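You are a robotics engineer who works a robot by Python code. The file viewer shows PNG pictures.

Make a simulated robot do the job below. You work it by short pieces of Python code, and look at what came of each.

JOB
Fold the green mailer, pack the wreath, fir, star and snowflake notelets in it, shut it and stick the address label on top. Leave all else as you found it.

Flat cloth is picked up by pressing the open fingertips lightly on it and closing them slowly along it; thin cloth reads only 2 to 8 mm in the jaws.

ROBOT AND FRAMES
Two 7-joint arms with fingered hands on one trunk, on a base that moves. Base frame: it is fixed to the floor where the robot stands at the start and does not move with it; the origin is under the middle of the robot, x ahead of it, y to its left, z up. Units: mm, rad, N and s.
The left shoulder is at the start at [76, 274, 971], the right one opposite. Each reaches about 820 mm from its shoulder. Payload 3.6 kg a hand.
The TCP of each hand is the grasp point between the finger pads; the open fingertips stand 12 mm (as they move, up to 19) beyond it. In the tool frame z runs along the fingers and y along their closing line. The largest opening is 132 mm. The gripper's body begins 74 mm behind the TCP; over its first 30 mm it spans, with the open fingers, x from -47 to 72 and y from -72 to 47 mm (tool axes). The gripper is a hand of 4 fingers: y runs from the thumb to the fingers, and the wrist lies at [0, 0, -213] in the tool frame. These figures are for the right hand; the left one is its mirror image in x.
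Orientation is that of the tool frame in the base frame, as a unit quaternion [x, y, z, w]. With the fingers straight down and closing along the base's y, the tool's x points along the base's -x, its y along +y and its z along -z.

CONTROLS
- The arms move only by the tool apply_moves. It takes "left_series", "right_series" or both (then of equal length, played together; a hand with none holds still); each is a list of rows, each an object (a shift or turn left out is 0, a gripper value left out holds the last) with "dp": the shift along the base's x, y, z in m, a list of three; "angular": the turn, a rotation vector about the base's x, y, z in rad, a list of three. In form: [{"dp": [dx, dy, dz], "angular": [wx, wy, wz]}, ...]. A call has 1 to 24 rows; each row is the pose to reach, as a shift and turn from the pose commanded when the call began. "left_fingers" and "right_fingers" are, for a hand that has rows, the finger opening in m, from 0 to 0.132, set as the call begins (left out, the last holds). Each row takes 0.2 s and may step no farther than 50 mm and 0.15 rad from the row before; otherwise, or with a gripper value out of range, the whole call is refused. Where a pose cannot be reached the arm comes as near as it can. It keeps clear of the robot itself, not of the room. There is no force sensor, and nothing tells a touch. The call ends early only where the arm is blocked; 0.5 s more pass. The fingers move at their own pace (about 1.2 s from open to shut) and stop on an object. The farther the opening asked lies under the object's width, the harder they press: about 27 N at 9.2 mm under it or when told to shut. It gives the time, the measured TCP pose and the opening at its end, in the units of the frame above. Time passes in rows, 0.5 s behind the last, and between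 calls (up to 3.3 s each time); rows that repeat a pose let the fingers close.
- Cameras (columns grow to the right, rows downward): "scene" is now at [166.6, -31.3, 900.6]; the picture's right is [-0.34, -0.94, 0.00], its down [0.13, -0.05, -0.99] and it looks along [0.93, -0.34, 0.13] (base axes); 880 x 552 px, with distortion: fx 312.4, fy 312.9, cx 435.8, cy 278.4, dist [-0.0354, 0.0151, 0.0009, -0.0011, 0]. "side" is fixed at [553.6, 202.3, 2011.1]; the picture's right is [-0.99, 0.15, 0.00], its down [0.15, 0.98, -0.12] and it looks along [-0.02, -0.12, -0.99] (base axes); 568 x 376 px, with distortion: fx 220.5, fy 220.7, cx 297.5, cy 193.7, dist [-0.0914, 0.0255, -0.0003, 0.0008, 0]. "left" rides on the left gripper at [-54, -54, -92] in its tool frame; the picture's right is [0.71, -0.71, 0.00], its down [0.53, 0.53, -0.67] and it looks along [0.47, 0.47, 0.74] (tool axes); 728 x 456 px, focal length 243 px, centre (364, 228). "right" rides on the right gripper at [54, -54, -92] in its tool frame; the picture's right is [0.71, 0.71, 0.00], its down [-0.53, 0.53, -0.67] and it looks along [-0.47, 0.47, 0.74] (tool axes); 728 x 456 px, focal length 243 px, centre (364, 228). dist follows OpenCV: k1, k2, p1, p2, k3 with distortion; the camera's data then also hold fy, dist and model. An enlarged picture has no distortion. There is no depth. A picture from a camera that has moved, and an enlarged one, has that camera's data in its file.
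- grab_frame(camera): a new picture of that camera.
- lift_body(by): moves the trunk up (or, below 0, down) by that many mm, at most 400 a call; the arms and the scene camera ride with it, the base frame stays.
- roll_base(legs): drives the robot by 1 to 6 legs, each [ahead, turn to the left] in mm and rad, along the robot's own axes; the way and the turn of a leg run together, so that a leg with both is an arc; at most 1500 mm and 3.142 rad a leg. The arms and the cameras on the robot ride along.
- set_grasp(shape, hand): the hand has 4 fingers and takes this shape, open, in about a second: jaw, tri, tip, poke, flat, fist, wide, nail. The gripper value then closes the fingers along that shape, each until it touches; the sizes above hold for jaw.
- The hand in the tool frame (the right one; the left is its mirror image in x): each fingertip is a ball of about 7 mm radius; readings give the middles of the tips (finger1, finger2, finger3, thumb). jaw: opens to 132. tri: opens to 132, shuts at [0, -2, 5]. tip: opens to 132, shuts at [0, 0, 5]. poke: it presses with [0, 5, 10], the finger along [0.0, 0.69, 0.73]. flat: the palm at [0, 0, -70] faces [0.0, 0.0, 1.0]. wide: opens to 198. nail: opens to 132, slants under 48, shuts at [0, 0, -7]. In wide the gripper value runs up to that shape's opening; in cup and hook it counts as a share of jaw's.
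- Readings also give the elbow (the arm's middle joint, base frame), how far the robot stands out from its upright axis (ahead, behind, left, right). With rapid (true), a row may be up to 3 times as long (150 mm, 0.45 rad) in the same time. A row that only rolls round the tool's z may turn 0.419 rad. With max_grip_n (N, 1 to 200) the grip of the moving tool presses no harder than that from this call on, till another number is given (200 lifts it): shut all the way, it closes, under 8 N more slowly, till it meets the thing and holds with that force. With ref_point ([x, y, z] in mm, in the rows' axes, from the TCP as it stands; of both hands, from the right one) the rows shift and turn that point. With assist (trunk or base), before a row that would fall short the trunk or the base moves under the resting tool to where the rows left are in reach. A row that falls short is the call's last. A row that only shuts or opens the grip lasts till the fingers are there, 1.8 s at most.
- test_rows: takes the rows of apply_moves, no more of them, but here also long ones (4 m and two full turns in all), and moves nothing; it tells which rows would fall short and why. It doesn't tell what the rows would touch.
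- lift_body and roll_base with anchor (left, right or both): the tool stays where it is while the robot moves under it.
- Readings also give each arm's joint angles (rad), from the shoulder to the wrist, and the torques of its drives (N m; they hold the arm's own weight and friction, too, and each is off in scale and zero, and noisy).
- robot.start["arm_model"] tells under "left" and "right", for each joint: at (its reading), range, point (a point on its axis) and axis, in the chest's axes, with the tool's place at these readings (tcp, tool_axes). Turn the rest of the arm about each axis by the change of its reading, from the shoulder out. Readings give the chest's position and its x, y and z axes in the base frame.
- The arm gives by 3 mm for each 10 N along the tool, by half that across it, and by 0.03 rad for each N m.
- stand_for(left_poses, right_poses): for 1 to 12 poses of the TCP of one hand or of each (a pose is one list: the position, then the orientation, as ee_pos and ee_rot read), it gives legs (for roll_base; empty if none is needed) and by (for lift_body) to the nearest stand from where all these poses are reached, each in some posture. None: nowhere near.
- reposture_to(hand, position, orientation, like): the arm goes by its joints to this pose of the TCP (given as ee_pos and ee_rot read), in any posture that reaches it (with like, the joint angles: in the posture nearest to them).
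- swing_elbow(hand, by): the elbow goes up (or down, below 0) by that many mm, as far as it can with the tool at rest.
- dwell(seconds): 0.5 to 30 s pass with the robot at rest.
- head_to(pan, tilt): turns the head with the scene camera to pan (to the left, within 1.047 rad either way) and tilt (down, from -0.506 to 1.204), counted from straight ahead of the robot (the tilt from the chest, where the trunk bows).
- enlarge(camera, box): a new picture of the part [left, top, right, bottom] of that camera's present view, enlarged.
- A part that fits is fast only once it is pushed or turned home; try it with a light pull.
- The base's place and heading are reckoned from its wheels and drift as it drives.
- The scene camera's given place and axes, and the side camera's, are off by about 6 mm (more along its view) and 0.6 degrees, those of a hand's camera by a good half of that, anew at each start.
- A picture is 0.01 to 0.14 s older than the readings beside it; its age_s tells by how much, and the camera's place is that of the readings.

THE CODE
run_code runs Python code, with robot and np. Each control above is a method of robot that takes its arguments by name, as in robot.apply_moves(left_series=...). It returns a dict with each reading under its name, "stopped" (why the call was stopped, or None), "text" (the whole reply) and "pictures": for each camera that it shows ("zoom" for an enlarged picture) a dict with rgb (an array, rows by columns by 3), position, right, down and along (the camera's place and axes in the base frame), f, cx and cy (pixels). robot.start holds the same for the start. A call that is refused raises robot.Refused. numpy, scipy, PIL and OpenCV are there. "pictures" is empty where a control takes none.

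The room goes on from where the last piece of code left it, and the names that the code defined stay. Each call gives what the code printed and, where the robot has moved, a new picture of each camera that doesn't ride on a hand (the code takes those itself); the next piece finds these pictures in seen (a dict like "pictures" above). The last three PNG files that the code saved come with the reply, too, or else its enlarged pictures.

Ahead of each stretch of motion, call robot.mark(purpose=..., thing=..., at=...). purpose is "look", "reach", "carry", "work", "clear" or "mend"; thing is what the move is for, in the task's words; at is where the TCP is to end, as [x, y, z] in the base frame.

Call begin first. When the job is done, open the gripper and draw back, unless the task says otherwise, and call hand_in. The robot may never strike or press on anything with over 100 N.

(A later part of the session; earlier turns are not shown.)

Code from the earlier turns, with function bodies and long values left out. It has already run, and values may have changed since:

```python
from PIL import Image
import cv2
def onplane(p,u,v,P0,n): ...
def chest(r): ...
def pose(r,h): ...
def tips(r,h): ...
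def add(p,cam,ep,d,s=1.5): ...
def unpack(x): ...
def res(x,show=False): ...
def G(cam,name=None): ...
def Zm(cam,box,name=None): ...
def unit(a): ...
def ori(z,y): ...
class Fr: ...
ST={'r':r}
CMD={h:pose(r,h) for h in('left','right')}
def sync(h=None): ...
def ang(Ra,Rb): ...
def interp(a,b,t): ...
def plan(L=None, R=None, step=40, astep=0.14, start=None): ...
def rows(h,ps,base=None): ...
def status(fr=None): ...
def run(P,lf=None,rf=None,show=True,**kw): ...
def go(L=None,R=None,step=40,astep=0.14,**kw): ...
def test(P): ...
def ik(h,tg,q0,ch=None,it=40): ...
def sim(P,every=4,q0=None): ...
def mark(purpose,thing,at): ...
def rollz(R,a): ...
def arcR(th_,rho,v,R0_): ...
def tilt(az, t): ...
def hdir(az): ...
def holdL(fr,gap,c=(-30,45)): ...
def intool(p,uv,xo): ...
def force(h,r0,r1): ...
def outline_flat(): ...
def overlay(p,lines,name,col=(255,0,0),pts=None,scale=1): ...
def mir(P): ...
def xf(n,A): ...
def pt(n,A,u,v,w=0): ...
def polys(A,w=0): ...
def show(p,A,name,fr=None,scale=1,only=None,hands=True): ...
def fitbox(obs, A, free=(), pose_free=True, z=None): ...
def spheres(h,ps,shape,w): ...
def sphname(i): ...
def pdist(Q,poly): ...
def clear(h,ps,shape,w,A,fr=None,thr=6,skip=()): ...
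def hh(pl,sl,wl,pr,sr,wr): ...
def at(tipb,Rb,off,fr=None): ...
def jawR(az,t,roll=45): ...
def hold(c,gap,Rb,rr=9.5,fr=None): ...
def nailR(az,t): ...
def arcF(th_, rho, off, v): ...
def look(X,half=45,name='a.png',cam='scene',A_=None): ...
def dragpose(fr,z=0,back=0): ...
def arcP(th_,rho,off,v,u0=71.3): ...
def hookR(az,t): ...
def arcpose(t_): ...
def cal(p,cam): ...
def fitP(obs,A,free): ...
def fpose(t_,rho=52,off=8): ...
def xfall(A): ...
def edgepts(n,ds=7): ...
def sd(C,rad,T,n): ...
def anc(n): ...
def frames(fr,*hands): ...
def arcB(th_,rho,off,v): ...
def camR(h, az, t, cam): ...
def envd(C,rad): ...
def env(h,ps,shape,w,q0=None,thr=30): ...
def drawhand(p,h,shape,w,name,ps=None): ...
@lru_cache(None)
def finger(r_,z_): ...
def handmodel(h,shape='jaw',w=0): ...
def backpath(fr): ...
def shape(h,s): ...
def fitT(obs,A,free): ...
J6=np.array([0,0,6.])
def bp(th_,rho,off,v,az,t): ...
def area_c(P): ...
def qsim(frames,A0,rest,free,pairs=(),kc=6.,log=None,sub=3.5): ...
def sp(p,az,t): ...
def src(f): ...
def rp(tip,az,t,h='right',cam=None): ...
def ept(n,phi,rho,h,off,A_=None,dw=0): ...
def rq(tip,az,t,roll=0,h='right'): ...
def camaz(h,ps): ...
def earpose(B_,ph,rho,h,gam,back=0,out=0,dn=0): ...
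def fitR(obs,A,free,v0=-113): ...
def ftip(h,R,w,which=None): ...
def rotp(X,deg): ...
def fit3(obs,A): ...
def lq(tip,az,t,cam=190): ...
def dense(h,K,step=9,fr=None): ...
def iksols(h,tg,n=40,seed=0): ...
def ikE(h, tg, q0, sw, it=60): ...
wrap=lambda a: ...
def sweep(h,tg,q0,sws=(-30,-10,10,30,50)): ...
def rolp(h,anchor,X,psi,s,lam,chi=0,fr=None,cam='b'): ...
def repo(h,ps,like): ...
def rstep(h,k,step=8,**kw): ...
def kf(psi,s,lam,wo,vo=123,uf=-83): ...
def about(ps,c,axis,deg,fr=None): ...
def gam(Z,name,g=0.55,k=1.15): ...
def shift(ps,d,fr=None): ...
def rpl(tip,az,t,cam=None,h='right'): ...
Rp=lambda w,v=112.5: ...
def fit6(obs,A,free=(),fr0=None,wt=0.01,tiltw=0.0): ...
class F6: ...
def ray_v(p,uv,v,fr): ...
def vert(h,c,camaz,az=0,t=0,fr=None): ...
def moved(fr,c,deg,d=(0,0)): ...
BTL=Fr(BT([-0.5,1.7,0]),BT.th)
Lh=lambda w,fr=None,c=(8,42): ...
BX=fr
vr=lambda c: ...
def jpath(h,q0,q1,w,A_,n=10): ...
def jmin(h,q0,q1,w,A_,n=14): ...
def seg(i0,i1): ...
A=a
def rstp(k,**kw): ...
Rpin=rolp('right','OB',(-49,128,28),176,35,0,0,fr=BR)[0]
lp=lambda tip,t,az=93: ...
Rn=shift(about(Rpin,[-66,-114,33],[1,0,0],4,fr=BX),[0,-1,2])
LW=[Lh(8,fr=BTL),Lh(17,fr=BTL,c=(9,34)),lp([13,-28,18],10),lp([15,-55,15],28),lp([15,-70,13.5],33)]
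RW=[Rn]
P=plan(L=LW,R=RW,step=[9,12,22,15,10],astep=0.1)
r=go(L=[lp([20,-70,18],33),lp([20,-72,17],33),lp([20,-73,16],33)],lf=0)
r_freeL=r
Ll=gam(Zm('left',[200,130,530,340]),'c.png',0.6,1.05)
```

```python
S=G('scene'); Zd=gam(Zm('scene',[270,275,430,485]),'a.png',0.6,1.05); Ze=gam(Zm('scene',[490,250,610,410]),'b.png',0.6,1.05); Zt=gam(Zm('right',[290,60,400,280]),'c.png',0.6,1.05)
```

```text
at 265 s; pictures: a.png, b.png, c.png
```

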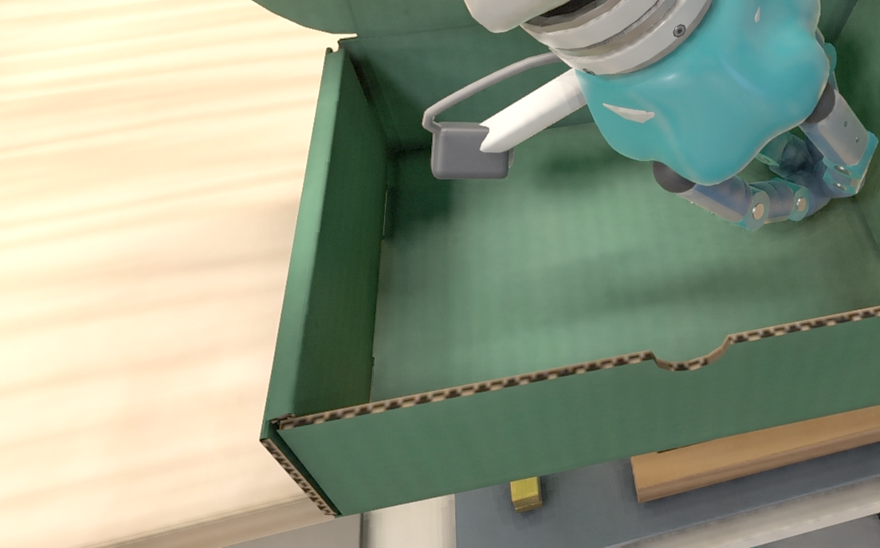

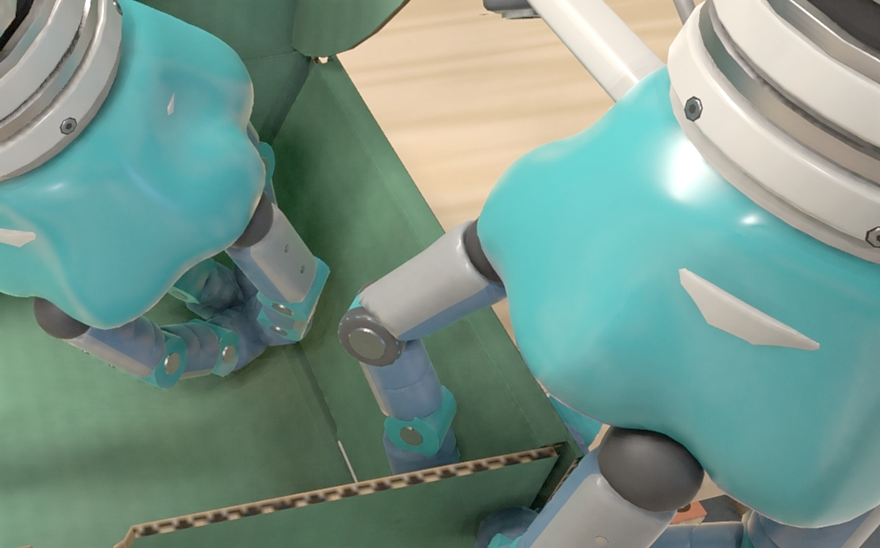

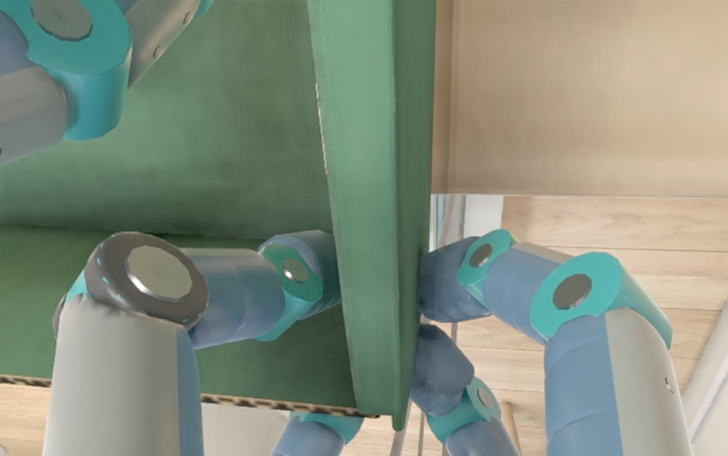

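```python
obs=[(Zd,(278,421),'F',(-136,110,0)),(Zd,(337,516),'F',(-72,110,-3)),(Zd,(339,39),'B',(136.3,110,0)),(Zd,(386,238),'base',(22.6,104.2,0)),(Zd,(373,356),'base',(-22.6,104.2,0)),(Zd,(260,440),'oL',(-72,178.7,-3)),(Zd,(688,363),'F',(-126,0,0)),
 (Ze,(556,447),'F',(-136,-110,0)),(Ze,(337,55),'oR',(72,-178.7,-3)),(Ze,(340,441),'iR',(-26,-249,-3)),(Zt,(400,429),'oR',(-72,-178.7,-1.5)),(Zt,(358,411),'sR',(-68,-184.7,-3)),(Zt,(316,83),'iR',(-26,-249,-3)),(Zt,(327,175),'iR',(-49,-249,-3)),(Ll,(131,143),'iR',(-49,-249,-3)),(Ll,(499,127),'iR',(49,-249,-3)),(S,(521,129),'lid',(273,-102,0))]
fr,a,x=fit6(obs,dict(A,oL=90),['F','B','oL','oR','sR','iR'])
B6=F6(x); print('tab',pt('iR',a,-38,-250.4,0),pt('iR',a,-38,-250.4,-3),'hinge',pt('sR',a,0,-184.7,-1.5))
print('R tips',B6.inv(tips(ST['r'],'right'))); print('L tips',B6.inv(tips(ST['r'],'left')))
```

```text
shift [ 5.3 -1.4  1.7] rot [ 0.1 -0.2  0.1] {'F': 91.6, 'B': 83.2, 'oL': 91.2, 'oR': 91.3, 'sR': 117.0, 'iR': 44.1} res [-0.7 -0.6  1.6  0.5  0.3 -0.6 -1.4  2.9  0.1 -0.2 -0.2 -1.4 -0.1 -0.6  0.2  1.  -0.4 -0.  -1.7  1.6 -1.3 -0.4  1.1 -1.3  1.1 -2.   0.9 -0.8 -2.6  1.6  0.4  3.1  0.3  0.1]
tab [-38.  -87.8  -1.7] [-38.  -84.9  -0.8] hinge [   0.  -106.2   61.3]
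R tips [[ -59.7 -120.3   32.1]
 [ -76.7 -114.7   37.5]
 [ -76.2 -105.7   38.6]
 [ -55.5  -93.8   36.1]]
L tips [[ 10.9 -68.1  12.1]
 [ 10.3 -73.7  16.3]
 [ 17.7 -73.6  15.5]
 [ 18.7 -67.3  12.9]]
at 265 s; pictures: none, as the robot has not moved
```

```python
BX=fr; A=a; A.update(oL=90); BL=Fr(BX([-0.5,1.7,0]),BX.th)
mark('work','green mailer: hold the foot of the right inner wall',lp([5,-79.5,4],33)[0])
r=go(L=[lp([6,-76,12.5],33),lp([5,-79.5,10.5],33),lp([5,-79.5,3],33)],step=[12,6,5],show=False)
print(force('left',r_freeL,r),np.round(BX.inv(tips(r,'left')),1).tolist())
mark('clear','green mailer: let go of the right wall',CMD['right'][0])
r=go(R=[shift(CMD['right'],[0,0,3])],rf=50)
print(np.round(BX.inv(tips(r,'right')),1).tolist())
Za=gam(Zm('scene',[400,215,700,445]),'a.png',0.6,1.05); Rr=gam(G('right'),'b.png',0.7,1.05)
```

```text
[-1.   5.5 14.6] [[1.5, -75.3, 7.1], [0.8, -80.8, 11.4], [8.3, -80.8, 10.7], [9.3, -74.5, 8.0]]
L tcp [  4.9 -74.8  13.7] err [0.1 1.5 5.7] aerr 0.009 w 0.0 q [1.25, 0.2, -1.66, 1.53, 1.11, -0.63, -0.67] elb [ 332.1  249.8 1111.2]
   tau [7.06, 1.89, 0.49, -2.82, -0.16, -0.34, 0.22]
R tcp [ -70.1 -107.8   39.9] err [1.3 1.5 0.2] aerr 0.002 w 49.0 q [1.37, 0.86, -1.94, 2.34, -2.2, 0.95, 1.19] elb [ 317.6 -433.9 1205.7]
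   tau [12.81, 3.74, 3.99, 1.16, -0.21, -0.06, -0.15]
t 268.0 chest [151.2, 6.2, 1212.0] stopped None
[[-48.1, -129.7, 31.5], [-91.5, -128.8, 31.3], [-91.9, -85.3, 38.0], [-48.2, -85.1, 37.4]]
at 268 s; pictures: scene, side, a.png, b.png
```

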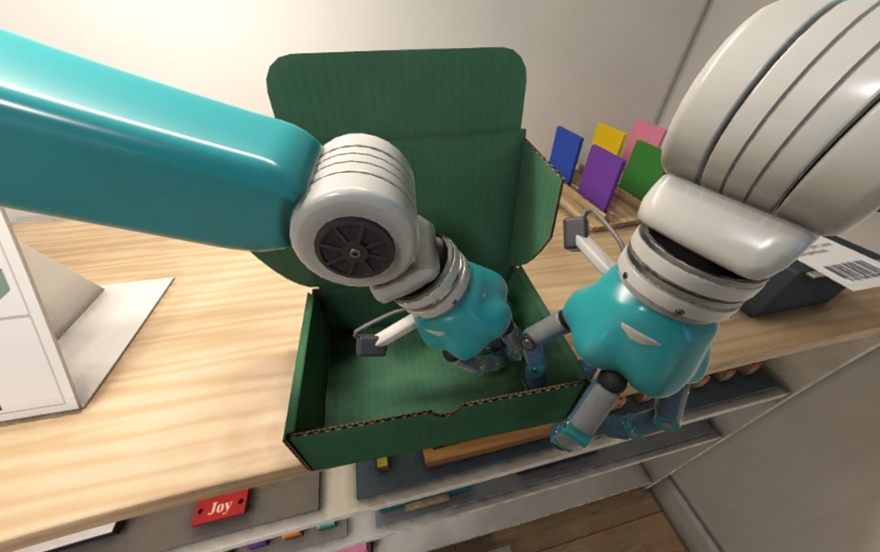

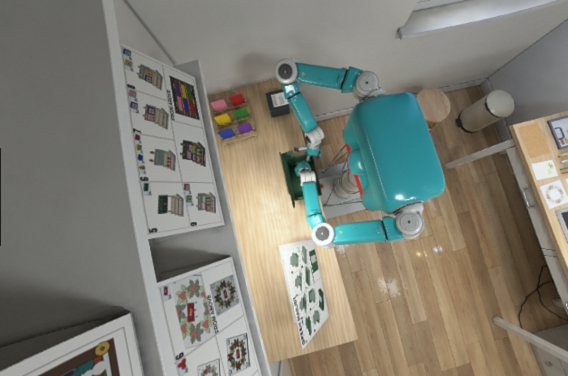

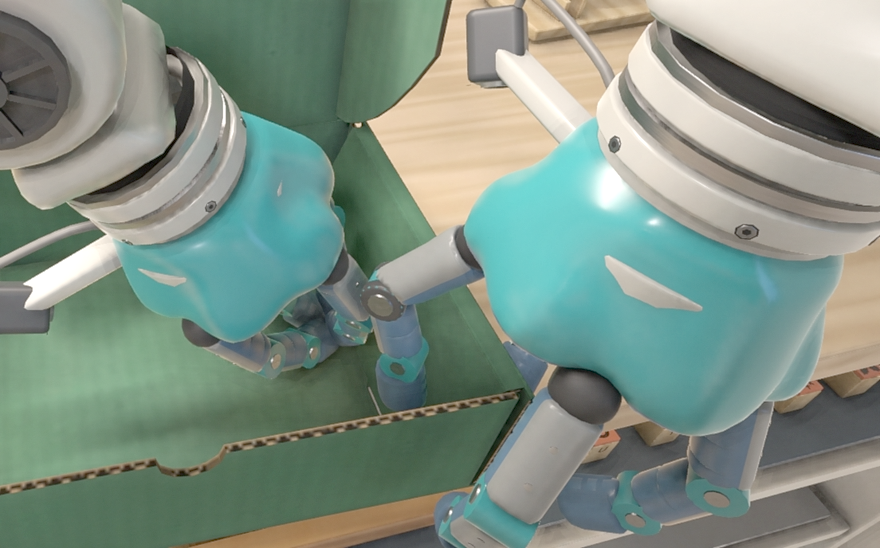

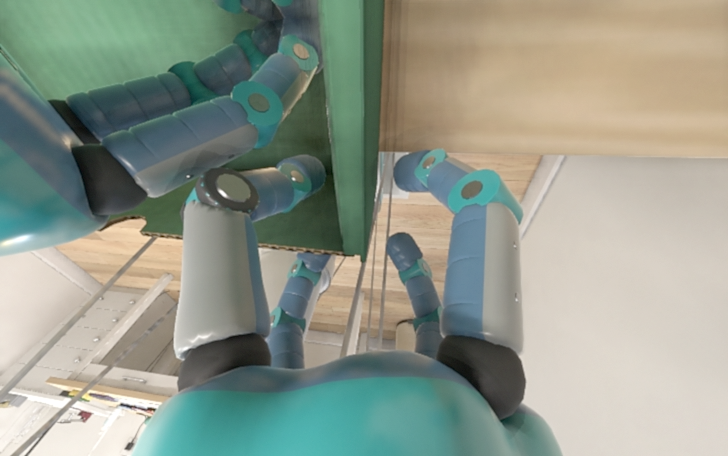

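```python
rb=lambda tip,t,az=-90,cam=0: at(tip,camR('right',az,t,hdir(cam)),J6,BX)
Rc=CMD['right']; PLn=pose(ST['r'],'left')
RW1=[shift(Rc,[-3,-4,18]),shift(about(Rc,[-70,-109,35],[1,0,0],10,fr=BX),[-3,-10,42]),shift(about(Rc,[-70,-109,35],[1,0,0],16,fr=BX),[3,-42,46])]
RW2=[rb([-35,-160,55],30),rb([0,-150,24],38),rb([5,-131,15],40)]
P1=plan(R=RW1,step=20,astep=0.1); P2=plan(R=RW2,step=[30,30,10],astep=0.1,start={'right':P1['right'][-1]})
for i,b_ in enumerate(P1['right']): print(np.round(BX.inv(b_[0])),hh(PLn,'jaw',0,b_,'jaw',50),clear('right',b_,'jaw',50,A))
for i,b_ in enumerate(P2['right']): wv=max(0,50-8*i); print(np.round(BX.inv(b_[0])),wv,hh(PLn,'jaw',0,b_,'jaw',wv),clear('right',b_,'jaw',wv,A))
PP={'right':P1['right']+P2['right']}; sim(PP,2); env('right',PP['right'],'jaw',20,thr=50); test(PP)
```

```text
[ -74. -113.   58.] f23-th8 11 ['iR:th11 4']
[ -74. -117.   70.] f22-th8 18 ['iR:th11 6']
[ -74. -120.   82.] f22-th9 27 []
[ -71. -136.   84.] f23-th10 39 []
[ -68. -153.   85.] f24-th10 53 []
[ -52. -158.   73.] 50 f25-th11 49 []
[ -35. -163.   60.] 42 f25-th11 52 []
[ -18. -158.   44.] 34 f27-th11 49 []
[   0. -154.   29.] 26 f38-th10 42 []
[   2. -147.   26.] 18 f39-th10 38 []
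[   3. -141.   23.] 10 f39-th10 33 []
[   5. -135.   20.] 2 f39-th10 29 ['oR:f310 5']
r 0 tcp [ 258.2 -165.   860.5] e 0.0 [1.41, 0.89, -1.93, 2.38, -2.17, 0.96, 1.18] elb [ 313.5 -437.4 1218.7] wr [ 257.1 -194.6 1071.3]
r 2 tcp [ 258.  -171.8  884.4] e 0.0 [1.39, 1.09, -1.93, 2.46, -2.2, 0.77, 1.08] elb [ 279.2 -484.6 1236. ] wr [ 255.7 -237.5 1086.9]
r 4 tcp [ 262.9 -204.4  888.2] e 0.0 [1.4, 1.27, -2.02, 2.44, -2.15, 0.57, 0.85] elb [ 237.2 -522.9 1254.6] wr [ 259.9 -291.  1082.7]
r 6 tcp [ 295.9 -215.9  863. ] e 0.2 [1.42, 1.25, -2.14, 2.25, -1.94, 0.3, 0.57] elb [ 242.5 -518.6 1254.4] wr [ 292.2 -322.4 1047.4]
r 8 tcp [ 331.2 -207.8  831.5] e 0.0 [1.22, 1.2, -1.98, 2.03, -1.21, 0.23, -0.24] elb [ 242.5 -519.7 1209.1] wr [ 326.7 -338.9  999.3]
r 10 tcp [ 335.  -195.4  825.4] e 0.1 [1.18, 1.16, -1.94, 2.0, -1.19, 0.22, -0.26] elb [ 247.3 -514.5 1197.4] wr [ 330.3 -330.2  990.1]
r 11 tcp [ 336.8 -189.1  822.4] e 0.1 [1.17, 1.14, -1.93, 1.98, -1.18, 0.22, -0.27] elb [ 249.3 -512.  1191.3] wr [ 332.1 -325.9  985.5]
right ik err 0.2 joint margins [1.47, 1.29, 0.27, 0.06, 0.66, 1.05, 1.82] {'table': '4@11 f111'}
every row is in reach
right fingertips at the last pose, as now bent (base frame): [[524.0, -162.0, 804.0], [480.0, -164.0, 804.0], [478.0, -131.0, 833.0], [521.0, -128.0, 833.0]]
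at 268 s; pictures: scene, side
```

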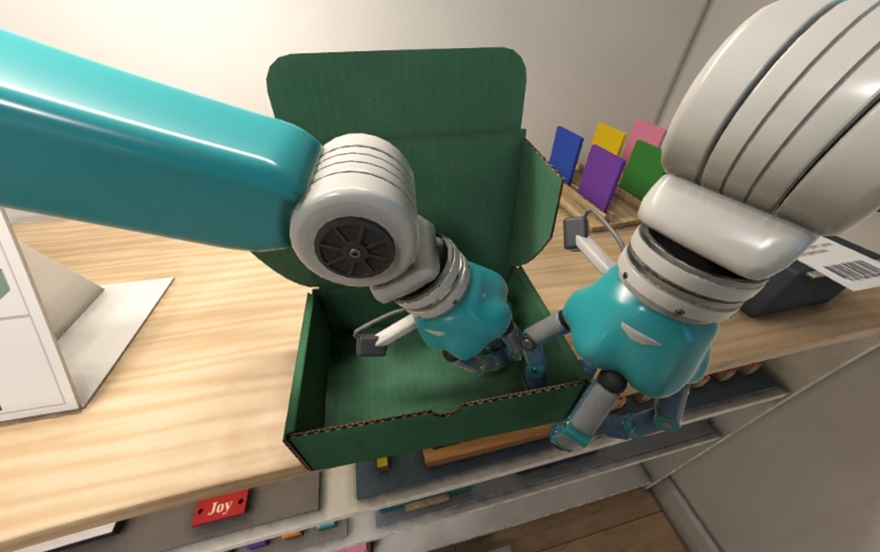

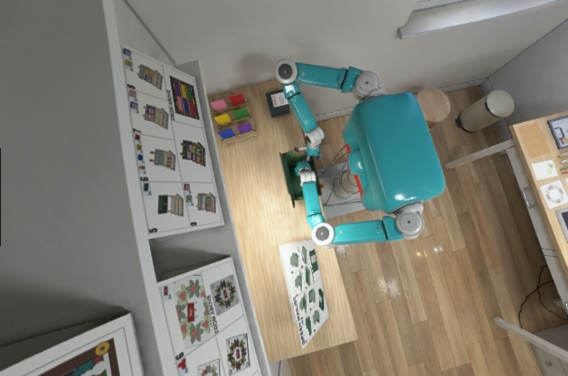

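```python
mark('reach','green mailer: outside of the right wall',RW2[-1][0])
r=run(P1,show=False); r=run(P2,rf=0); r_freeR=r
print(np.round(BX.inv(tips(r,'right')),1).tolist()); print(np.round(BX.inv(tips(r,'left')),1).tolist())
Za=gam(Zm('scene',[440,215,700,445]),'a.png',0.6,1.05); Rr=gam(G('right'),'b.png',0.7,1.05); Ll=gam(Zm('left',[200,130,530,340]),'c.png',0.6,1.05)
```

```text
L tcp [  5.6 -76.6  14.6] err [ 0.8 -0.4  6.6] aerr 0.006 w 0.0 q [1.25, 0.2, -1.67, 1.53, 1.11, -0.62, -0.68] elb [ 333.7  250.5 1106.7]
   tau [7.0, 2.34, 0.32, -2.71, -0.02, -0.68, 0.18]
R tcp [   5.9 -134.    20. ] err [0.9 0.8 0.4] aerr 0.007 w 1.3 q [1.16, 1.14, -1.91, 1.98, -1.2, 0.23, -0.25] elb [ 247.8 -515.4 1187.8]
   tau [13.41, 5.78, 4.36, 1.15, -0.05, -0.15, -0.06]
t 271.3 chest [151.9, 5.9, 1212.5] stopped None
[[11.2, -133.8, 11.8], [-0.1, -135.2, 11.4], [2.3, -126.9, 18.2], [13.8, -125.6, 19.8]]
[[1.9, -76.1, 8.7], [1.6, -82.8, 12.2], [9.1, -82.7, 11.4], [10.1, -76.4, 8.8]]
at 271 s; pictures: scene, side, a.png, b.png, c.png
```

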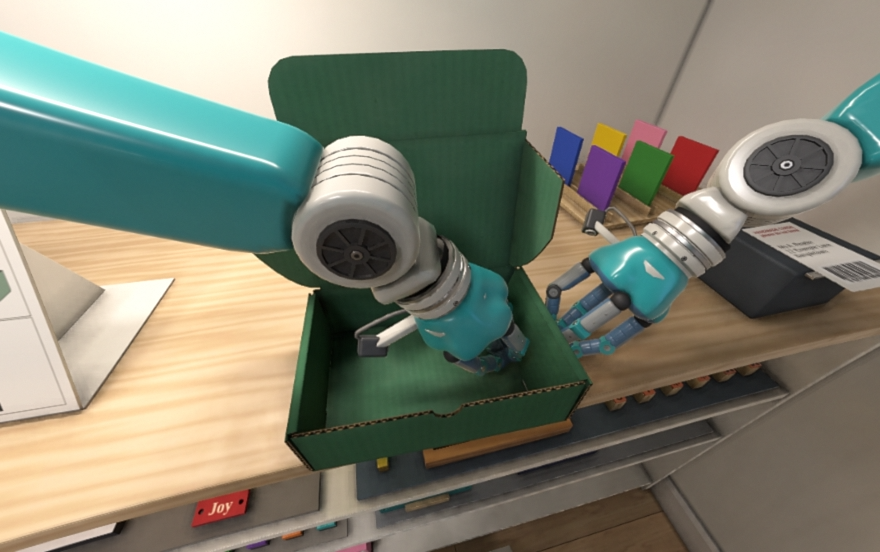

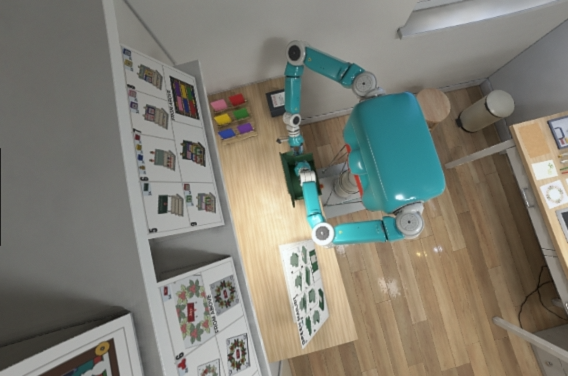

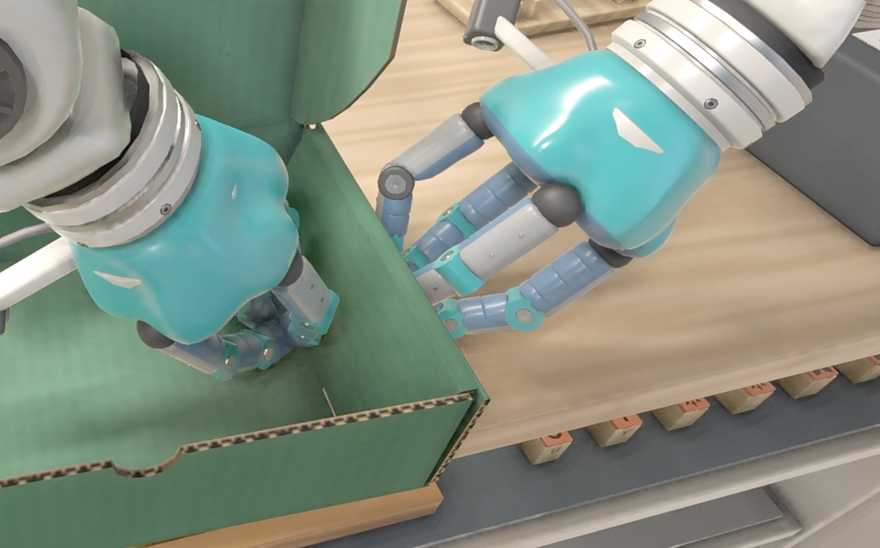

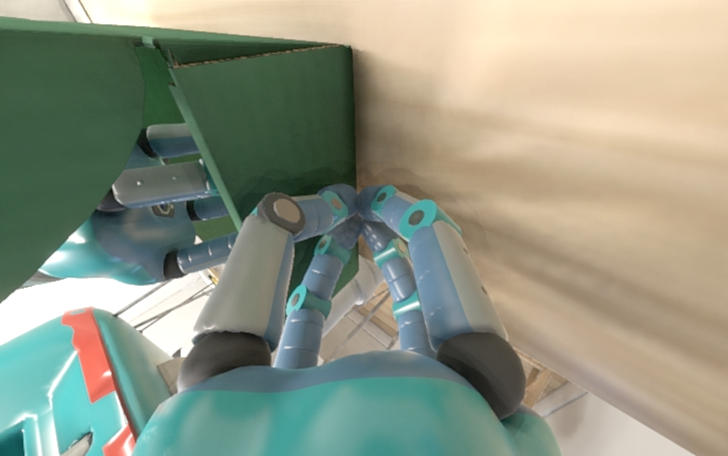

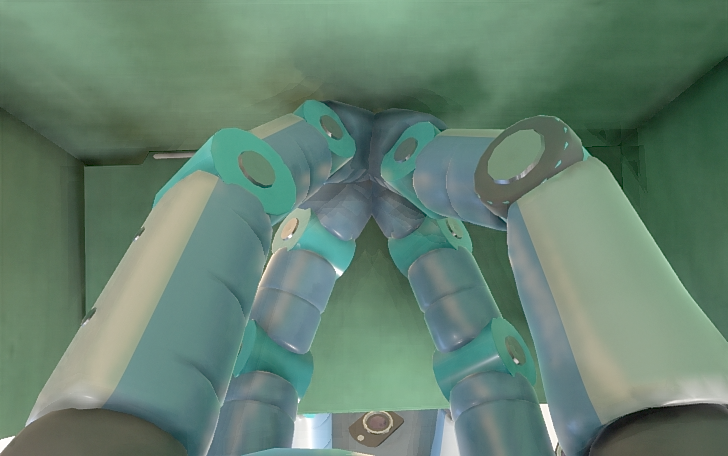

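```python
mark('work','green mailer: press the right inner wall out against the ears',lp([5,-97,15],33)[0])
r=go(L=[lp([5,-82,11.5],33),lp([5,-95,15.5],33)],R=[rb([4,-126,15],40),rb([4,-123,15],40)],step=[5,3.5])
print('L',force('left',r_freeL,r),'R',force('right',r_freeR,r))
print(np.round(BX.inv(tips(r,'right')),1).tolist()); print(np.round(BX.inv(tips(r,'left')),1).tolist())
Za=gam(Zm('scene',[440,215,700,445]),'a.png',0.6,1.05); Rr=gam(G('right'),'b.png',0.7,1.05); Ll=gam(Zm('left',[200,130,530,340]),'c.png',0.6,1.05)
```

```text
L tcp [  5.4 -87.1  18.6] err [ 0.6  4.6 -1.9] aerr 0.008 w 0.0 q [1.26, 0.17, -1.66, 1.5, 1.13, -0.65, -0.68] elb [ 334.2  241.6 1112.8]
   tau [12.22, -0.97, 8.02, -0.47, -0.26, 2.48, 0.19]
R tcp [   6.  -131.5   20.5] err [ 2.  -4.7  0.9] aerr 0.008 w 0.1 q [1.19, 1.13, -1.95, 1.99, -1.23, 0.2, -0.2] elb [ 255.3 -508.9 1196. ]
   tau [13.94, 0.5, 7.47, 3.09, 0.4, -0.61, -0.05]
t 272.9 chest [152.4, 4.3, 1212.5] stopped None
L [-1.2 11.4 -0.5] R [ -0.2 -12.    3.1]
[[8.4, -130.3, 14.6], [1.9, -131.1, 13.2], [3.1, -125.5, 17.5], [9.9, -125.6, 19.4]]
[[2.7, -87.5, 11.9], [1.4, -93.3, 16.1], [8.9, -93.2, 15.3], [9.9, -86.9, 12.8]]
at 273 s; pictures: scene, side, a.png, b.png, c.png
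```

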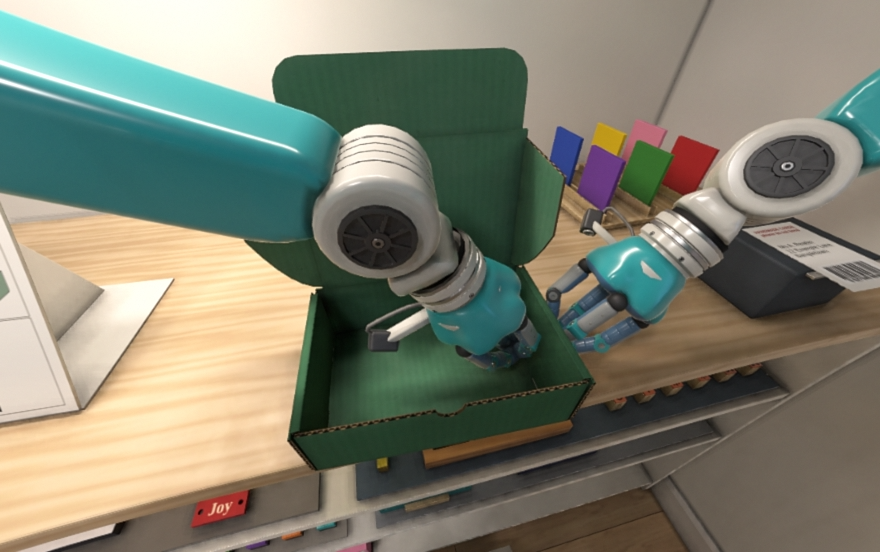

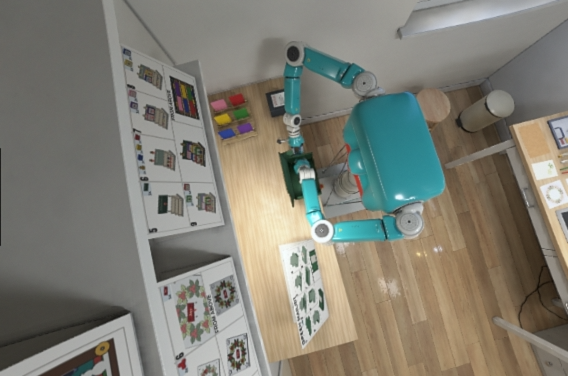

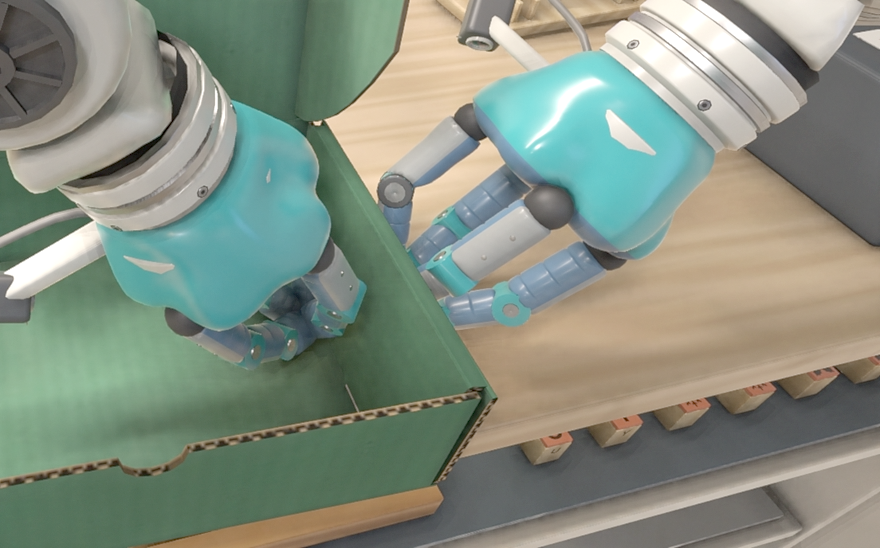

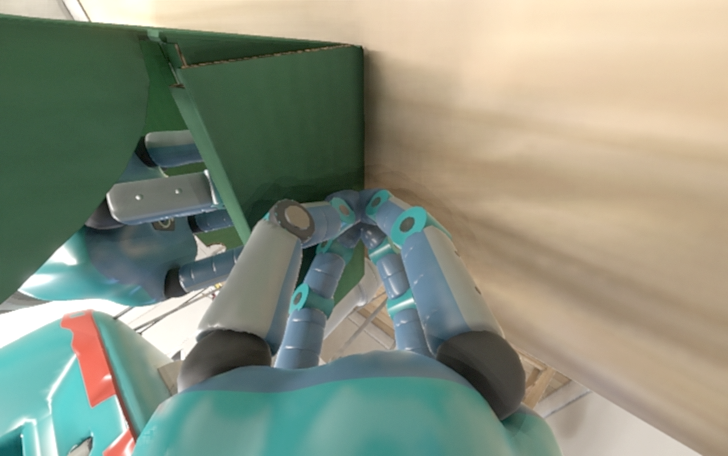

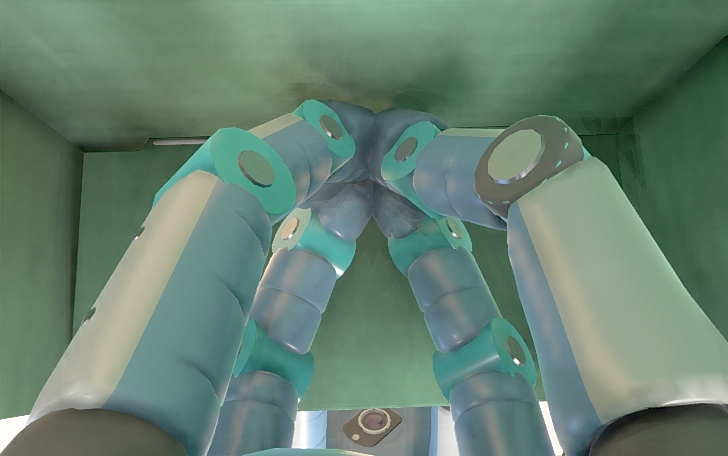

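```python
r=go(L=[lp([5,-101,17],33)],R=[rb([3,-117,15],40)],step=3)
print('L',force('left',r_freeL,r),'R',force('right',r_freeR,r))
print(np.round(BX.inv(tips(r,'right')),1).tolist()); print(np.round(BX.inv(tips(r,'left')),1).tolist())
Za=gam(Zm('scene',[490,335,590,415]),'a.png',0.6,1.05); Rr=gam(G('right'),'b.png',0.7,1.05); Ll=gam(Zm('left',[215,150,335,225]),'c.png',0.55,1.1)
```

```text
L tcp [  5.7 -91.7  19.1] err [ 0.9  6.  -2.9] aerr 0.010 w 0.0 q [1.27, 0.16, -1.65, 1.49, 1.14, -0.65, -0.68] elb [ 331.7  236.6 1112.5]
   tau [12.61, -1.56, 9.39, -0.26, -0.55, 3.22, 0.26]
R tcp [   3.7 -128.8   19.8] err [ 0.7 -7.9  0.2] aerr 0.012 w 0.1 q [1.22, 1.11, -1.98, 1.99, -1.25, 0.18, -0.16] elb [ 262.2 -501.9 1197.1]
   tau [13.61, -2.44, 8.27, 4.46, 0.44, -0.81, -0.06]
t 273.9 chest [152.3, 4.3, 1212.5] stopped None
L [-2.3 14.8 -1. ] R [  0.6 -18.6   6.3]
[[6.0, -127.6, 13.9], [-0.4, -128.3, 12.5], [0.8, -122.7, 16.8], [7.6, -122.9, 18.7]]
[[3.0, -92.2, 12.4], [1.7, -97.9, 16.6], [9.1, -97.8, 15.8], [10.2, -91.5, 13.3]]
at 274 s; pictures: scene, side, a.png, b.png, c.png
```

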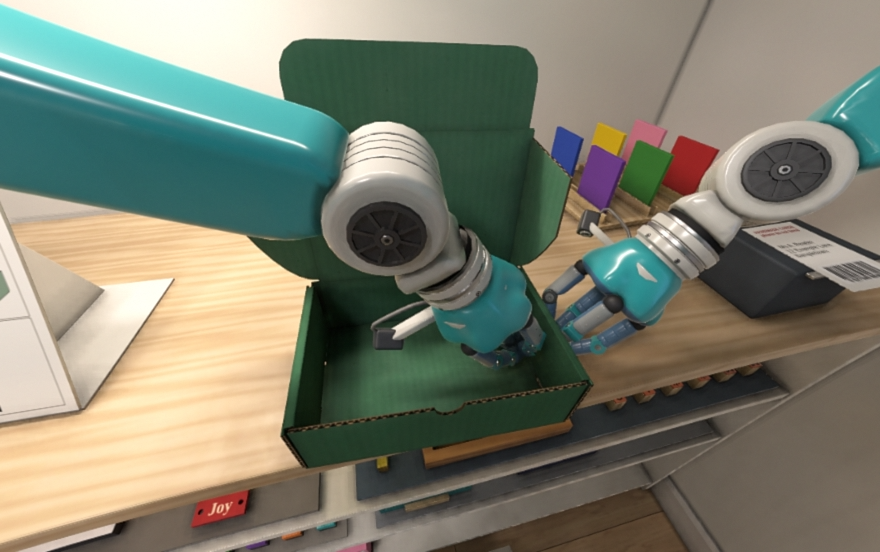

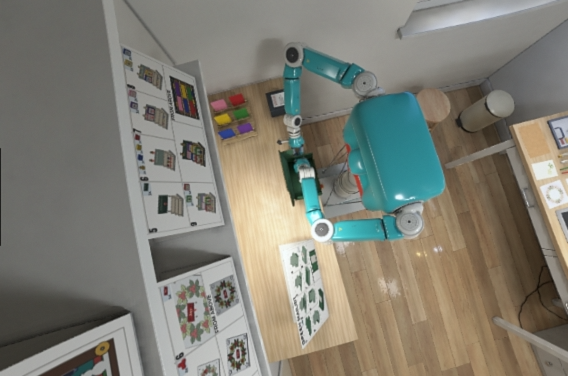

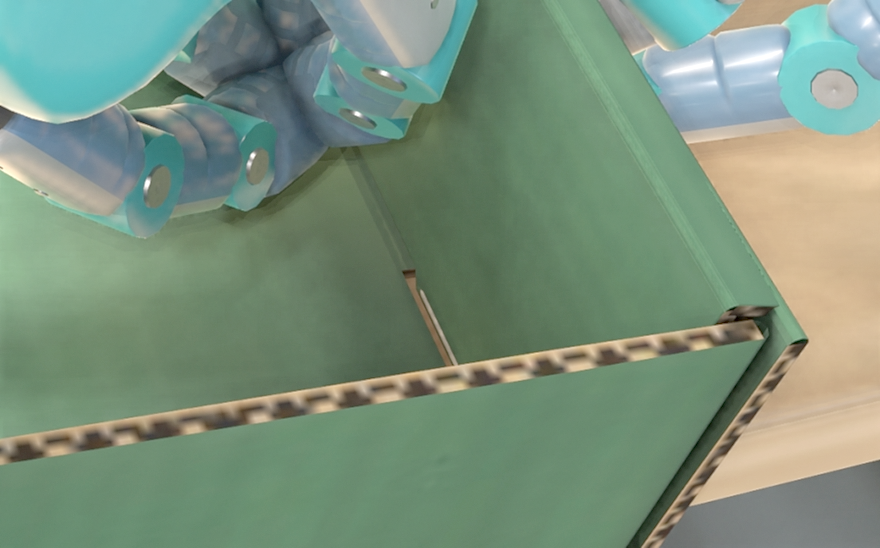

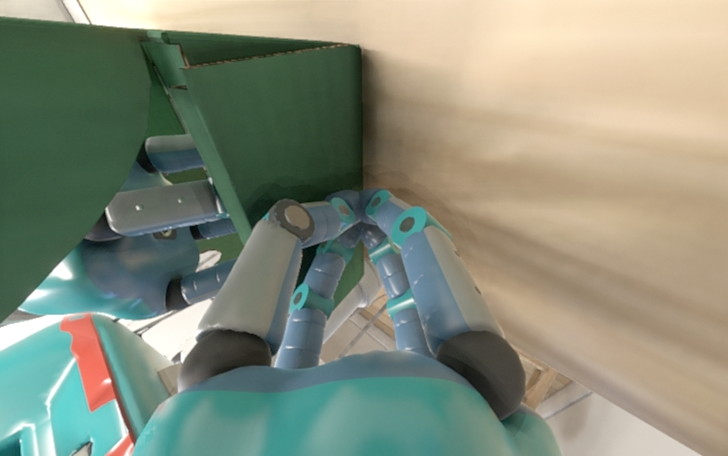

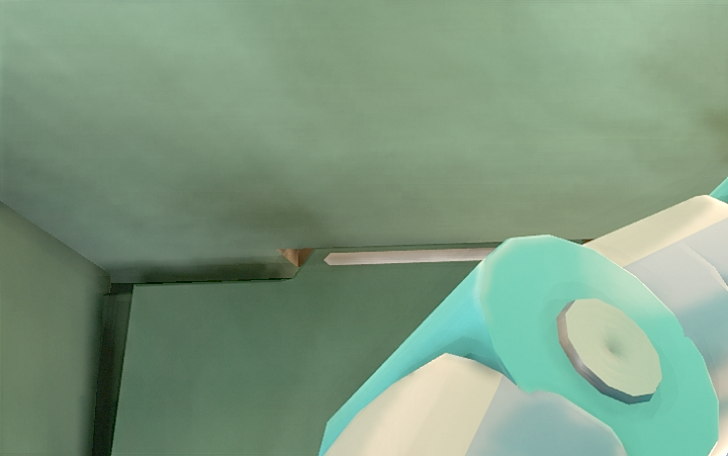

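```python
Z1=gam(Zm('scene',[565,368,605,393]),'a.png',0.55,1.1); Z2=gam(Zm('scene',[272,415,312,440]),'b.png',0.55,1.1); Z3=gam(Zm('right',[135,20,245,110]),'c.png',0.5,1.15)
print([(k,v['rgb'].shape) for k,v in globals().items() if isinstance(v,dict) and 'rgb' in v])
```

```text
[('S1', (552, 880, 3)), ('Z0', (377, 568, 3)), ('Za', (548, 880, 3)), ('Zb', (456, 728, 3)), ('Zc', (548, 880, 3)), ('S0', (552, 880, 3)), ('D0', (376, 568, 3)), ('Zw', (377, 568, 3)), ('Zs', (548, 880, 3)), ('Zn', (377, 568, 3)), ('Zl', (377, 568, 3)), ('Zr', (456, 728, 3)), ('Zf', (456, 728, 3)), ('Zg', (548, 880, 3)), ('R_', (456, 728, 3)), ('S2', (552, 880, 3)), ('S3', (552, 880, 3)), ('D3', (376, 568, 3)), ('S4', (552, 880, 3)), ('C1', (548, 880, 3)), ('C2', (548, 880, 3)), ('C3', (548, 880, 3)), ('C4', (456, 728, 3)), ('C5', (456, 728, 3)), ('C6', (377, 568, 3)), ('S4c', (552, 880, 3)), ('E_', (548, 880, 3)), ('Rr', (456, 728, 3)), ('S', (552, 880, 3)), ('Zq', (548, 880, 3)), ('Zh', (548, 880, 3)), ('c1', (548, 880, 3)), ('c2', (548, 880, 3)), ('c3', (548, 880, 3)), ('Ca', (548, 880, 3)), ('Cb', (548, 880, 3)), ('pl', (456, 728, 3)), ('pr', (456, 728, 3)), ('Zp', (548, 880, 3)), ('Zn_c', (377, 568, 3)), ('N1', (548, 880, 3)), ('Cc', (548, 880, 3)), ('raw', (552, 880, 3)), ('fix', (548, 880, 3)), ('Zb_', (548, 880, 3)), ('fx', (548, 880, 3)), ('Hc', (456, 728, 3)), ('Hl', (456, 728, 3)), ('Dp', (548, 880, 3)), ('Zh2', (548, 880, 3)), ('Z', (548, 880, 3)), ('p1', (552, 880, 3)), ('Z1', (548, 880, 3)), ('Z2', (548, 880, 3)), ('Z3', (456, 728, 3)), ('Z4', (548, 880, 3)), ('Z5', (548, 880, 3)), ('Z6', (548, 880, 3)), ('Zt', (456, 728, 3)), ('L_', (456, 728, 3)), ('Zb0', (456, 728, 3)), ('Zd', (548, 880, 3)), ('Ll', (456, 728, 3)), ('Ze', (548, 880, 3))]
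at 274 s; pictures: a.png, b.png, c.png
```

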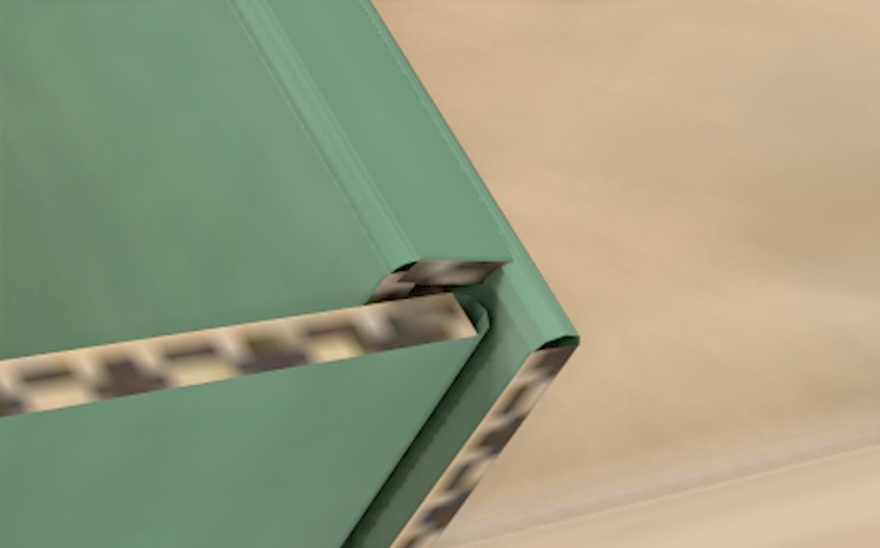

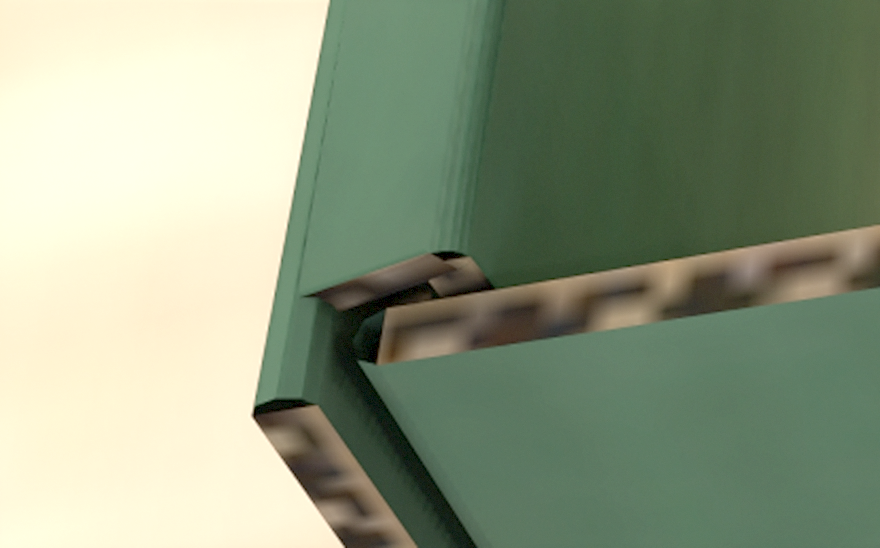

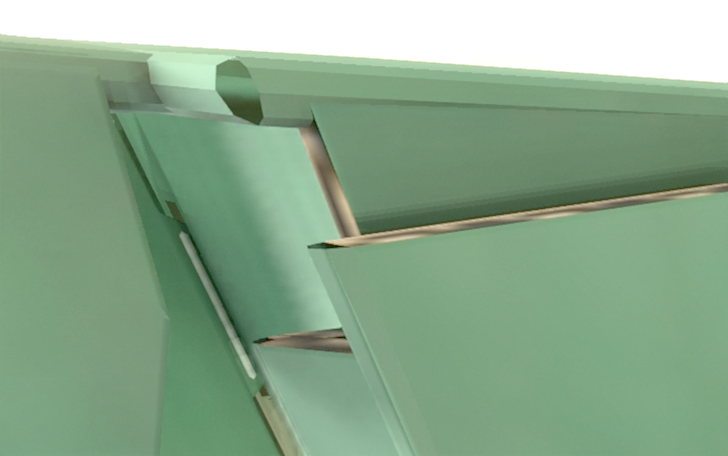

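```python
mark('work','green mailer: press the right inner wall out and down so its tabs click',lp([5,-105,7],33)[0])
r=go(L=[lp([5,-105,15],33),lp([5,-105,7],33)],R=[rb([3,-113,14],40),rb([3,-113,13],40)],step=3)
print('L',force('left',r_freeL,r),'R',force('right',r_freeR,r))
print(np.round(BX.inv(tips(r,'right')),1).tolist()); print(np.round(BX.inv(tips(r,'left')),1).tolist())
Za=gam(Zm('scene',[490,335,590,415]),'a.png',0.6,1.05); Z1=gam(Zm('scene',[565,368,605,393]),'b.png',0.55,1.1); Ll=gam(Zm('left',[215,150,335,225]),'c.png',0.55,1.1)
```

```text
L tcp [  7.3 -89.8  15.1] err [ 2.5 11.9  3.1] aerr 0.004 w 0.0 q [1.26, 0.16, -1.66, 1.47, 1.14, -0.64, -0.7] elb [ 329.7  237.4 1110.1]
   tau [9.32, -5.63, 7.27, -1.01, -0.68, 3.62, 0.31]
R tcp [   3.7 -128.3   19.7] err [  0.7 -11.4   2.1] aerr 0.013 w 0.1 q [1.23, 1.1, -2.0, 1.99, -1.26, 0.16, -0.14] elb [ 261.8 -504.7 1197.9]
   tau [13.09, -5.84, 9.81, 6.78, 0.64, -1.01, -0.11]
t 275.2 chest [152.5, 6.3, 1212.4] stopped None
L [-3.5 27.5 14.3] R [  2.5 -26.1   8. ]
[[6.8, -127.1, 13.6], [-0.4, -127.8, 12.4], [0.8, -123.1, 18.0], [7.6, -122.4, 18.6]]
[[4.7, -90.3, 8.4], [3.3, -96.0, 12.7], [10.8, -96.0, 11.9], [11.8, -89.7, 9.3]]
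at 275 s; pictures: scene, side, a.png, b.png, c.png
```

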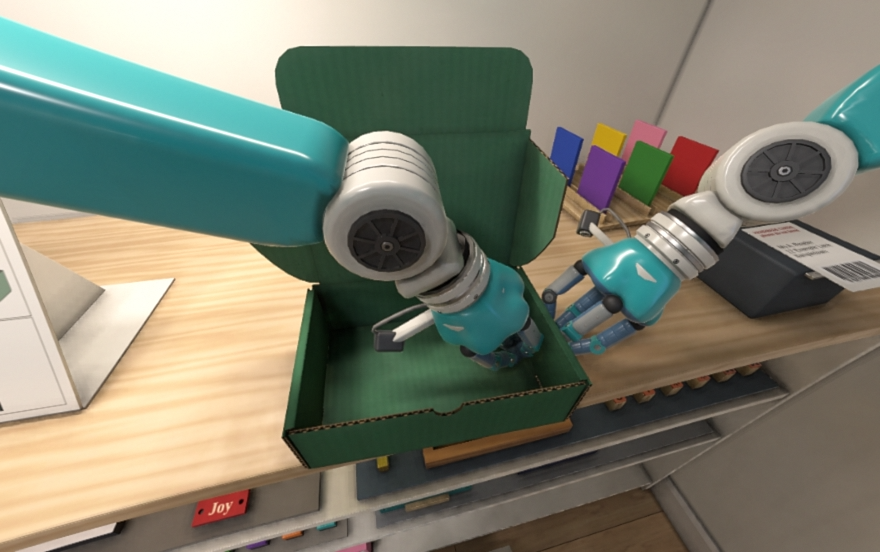

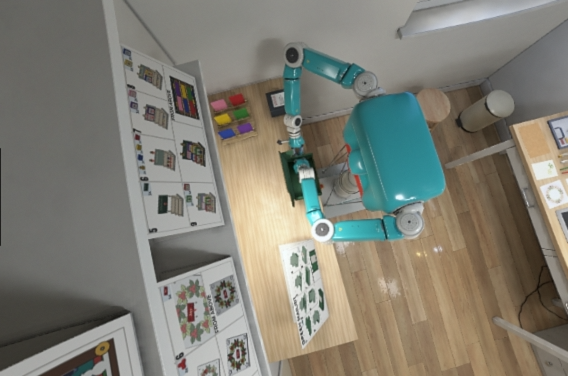

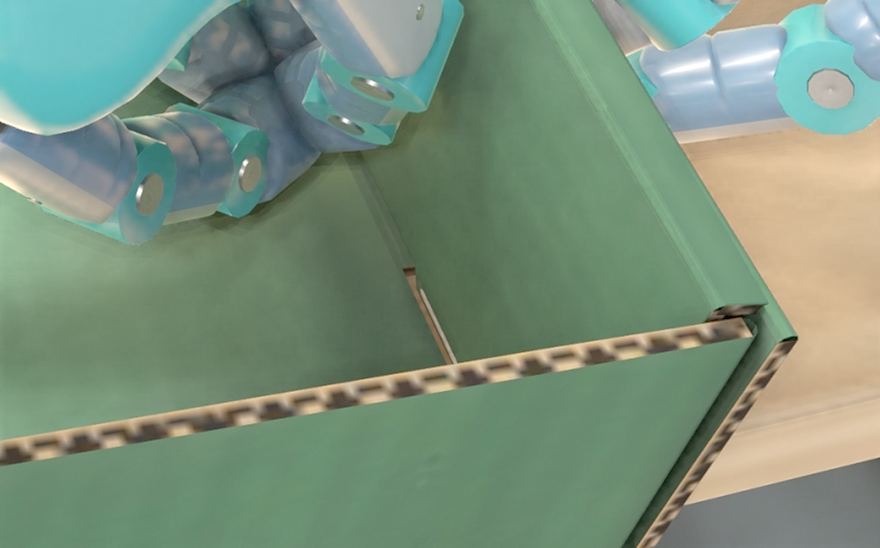

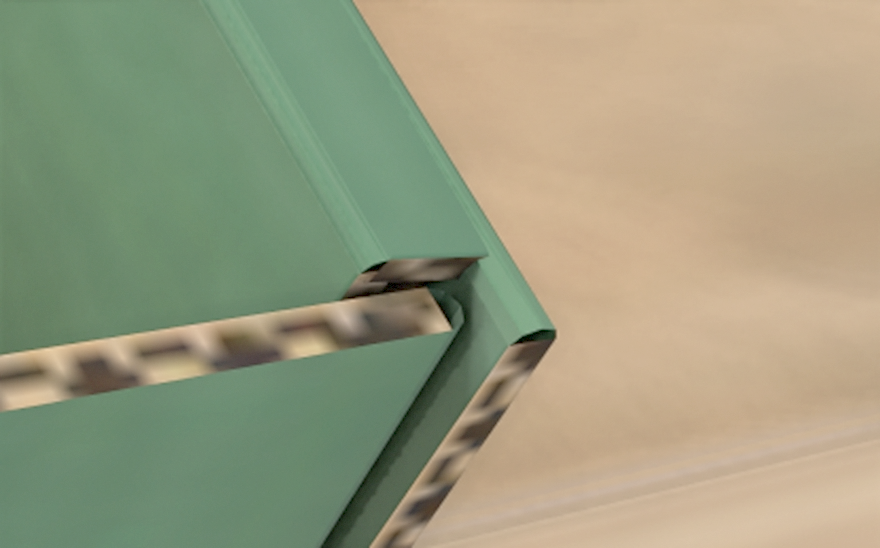

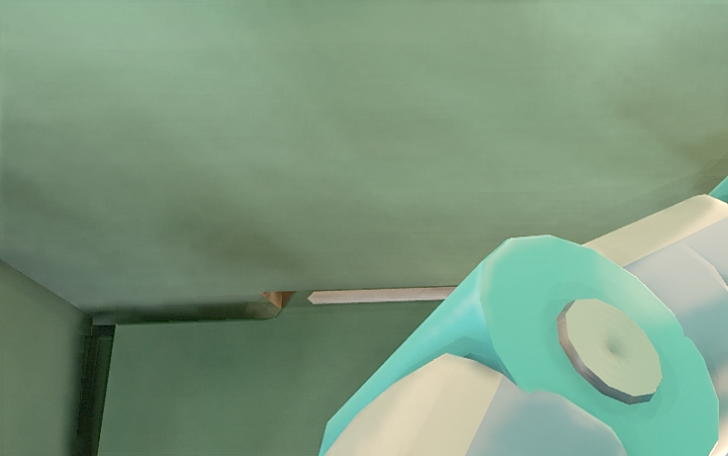

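```python
Z2=gam(Zm('scene',[274,418,314,443]),'b.png',0.55,1.1)
def ray_u(p,uv,u,fr=None):
    fr=fr or BX; return fr.inv(onplane(p,uv[0],uv[1],fr([u,0,0]),fr.R[:,0]))
a1,b1,f0,f1=[ray_u(Z1,uv,u) for uv,u in [((384,262),-68),((487,256),-68),((0,355),-69),((428,288),-69)]]
print(a1,b1,f0,f1,'cut',ray_u(Z1,(365,281),-68),ray_u(Z1,(455,279),-68))
print('strip tilt',np.degrees(np.arctan2(a1[2]-b1[2],a1[1]-b1[1])),'F top tilt',np.degrees(np.arctan2(f0[2]-f1[2],f0[1]-f1[1])))
cards=[k for k in ['C1','C2','C3','Ca','Cb','Cc','c1','c2','c3']]
Image.fromarray(np.vstack([np.hstack([cv2.resize(globals()[k]['rgb'],(586,365)) for k in cards[i:i+3]]) for i in(0,3,6)])).save('c.png')
```

```text
[ -68.  -106.7   68.8] [ -68.  -112.7   67.5] [-69.  -85.9  68.5] [ -69.  -109.    67.3] cut [ -68.  -106.2   67.2] [ -68.  -111.6   65.6]
strip tilt 12.579262706315127 F top tilt 2.85881536179103
at 275 s; pictures: b.png, c.png
```

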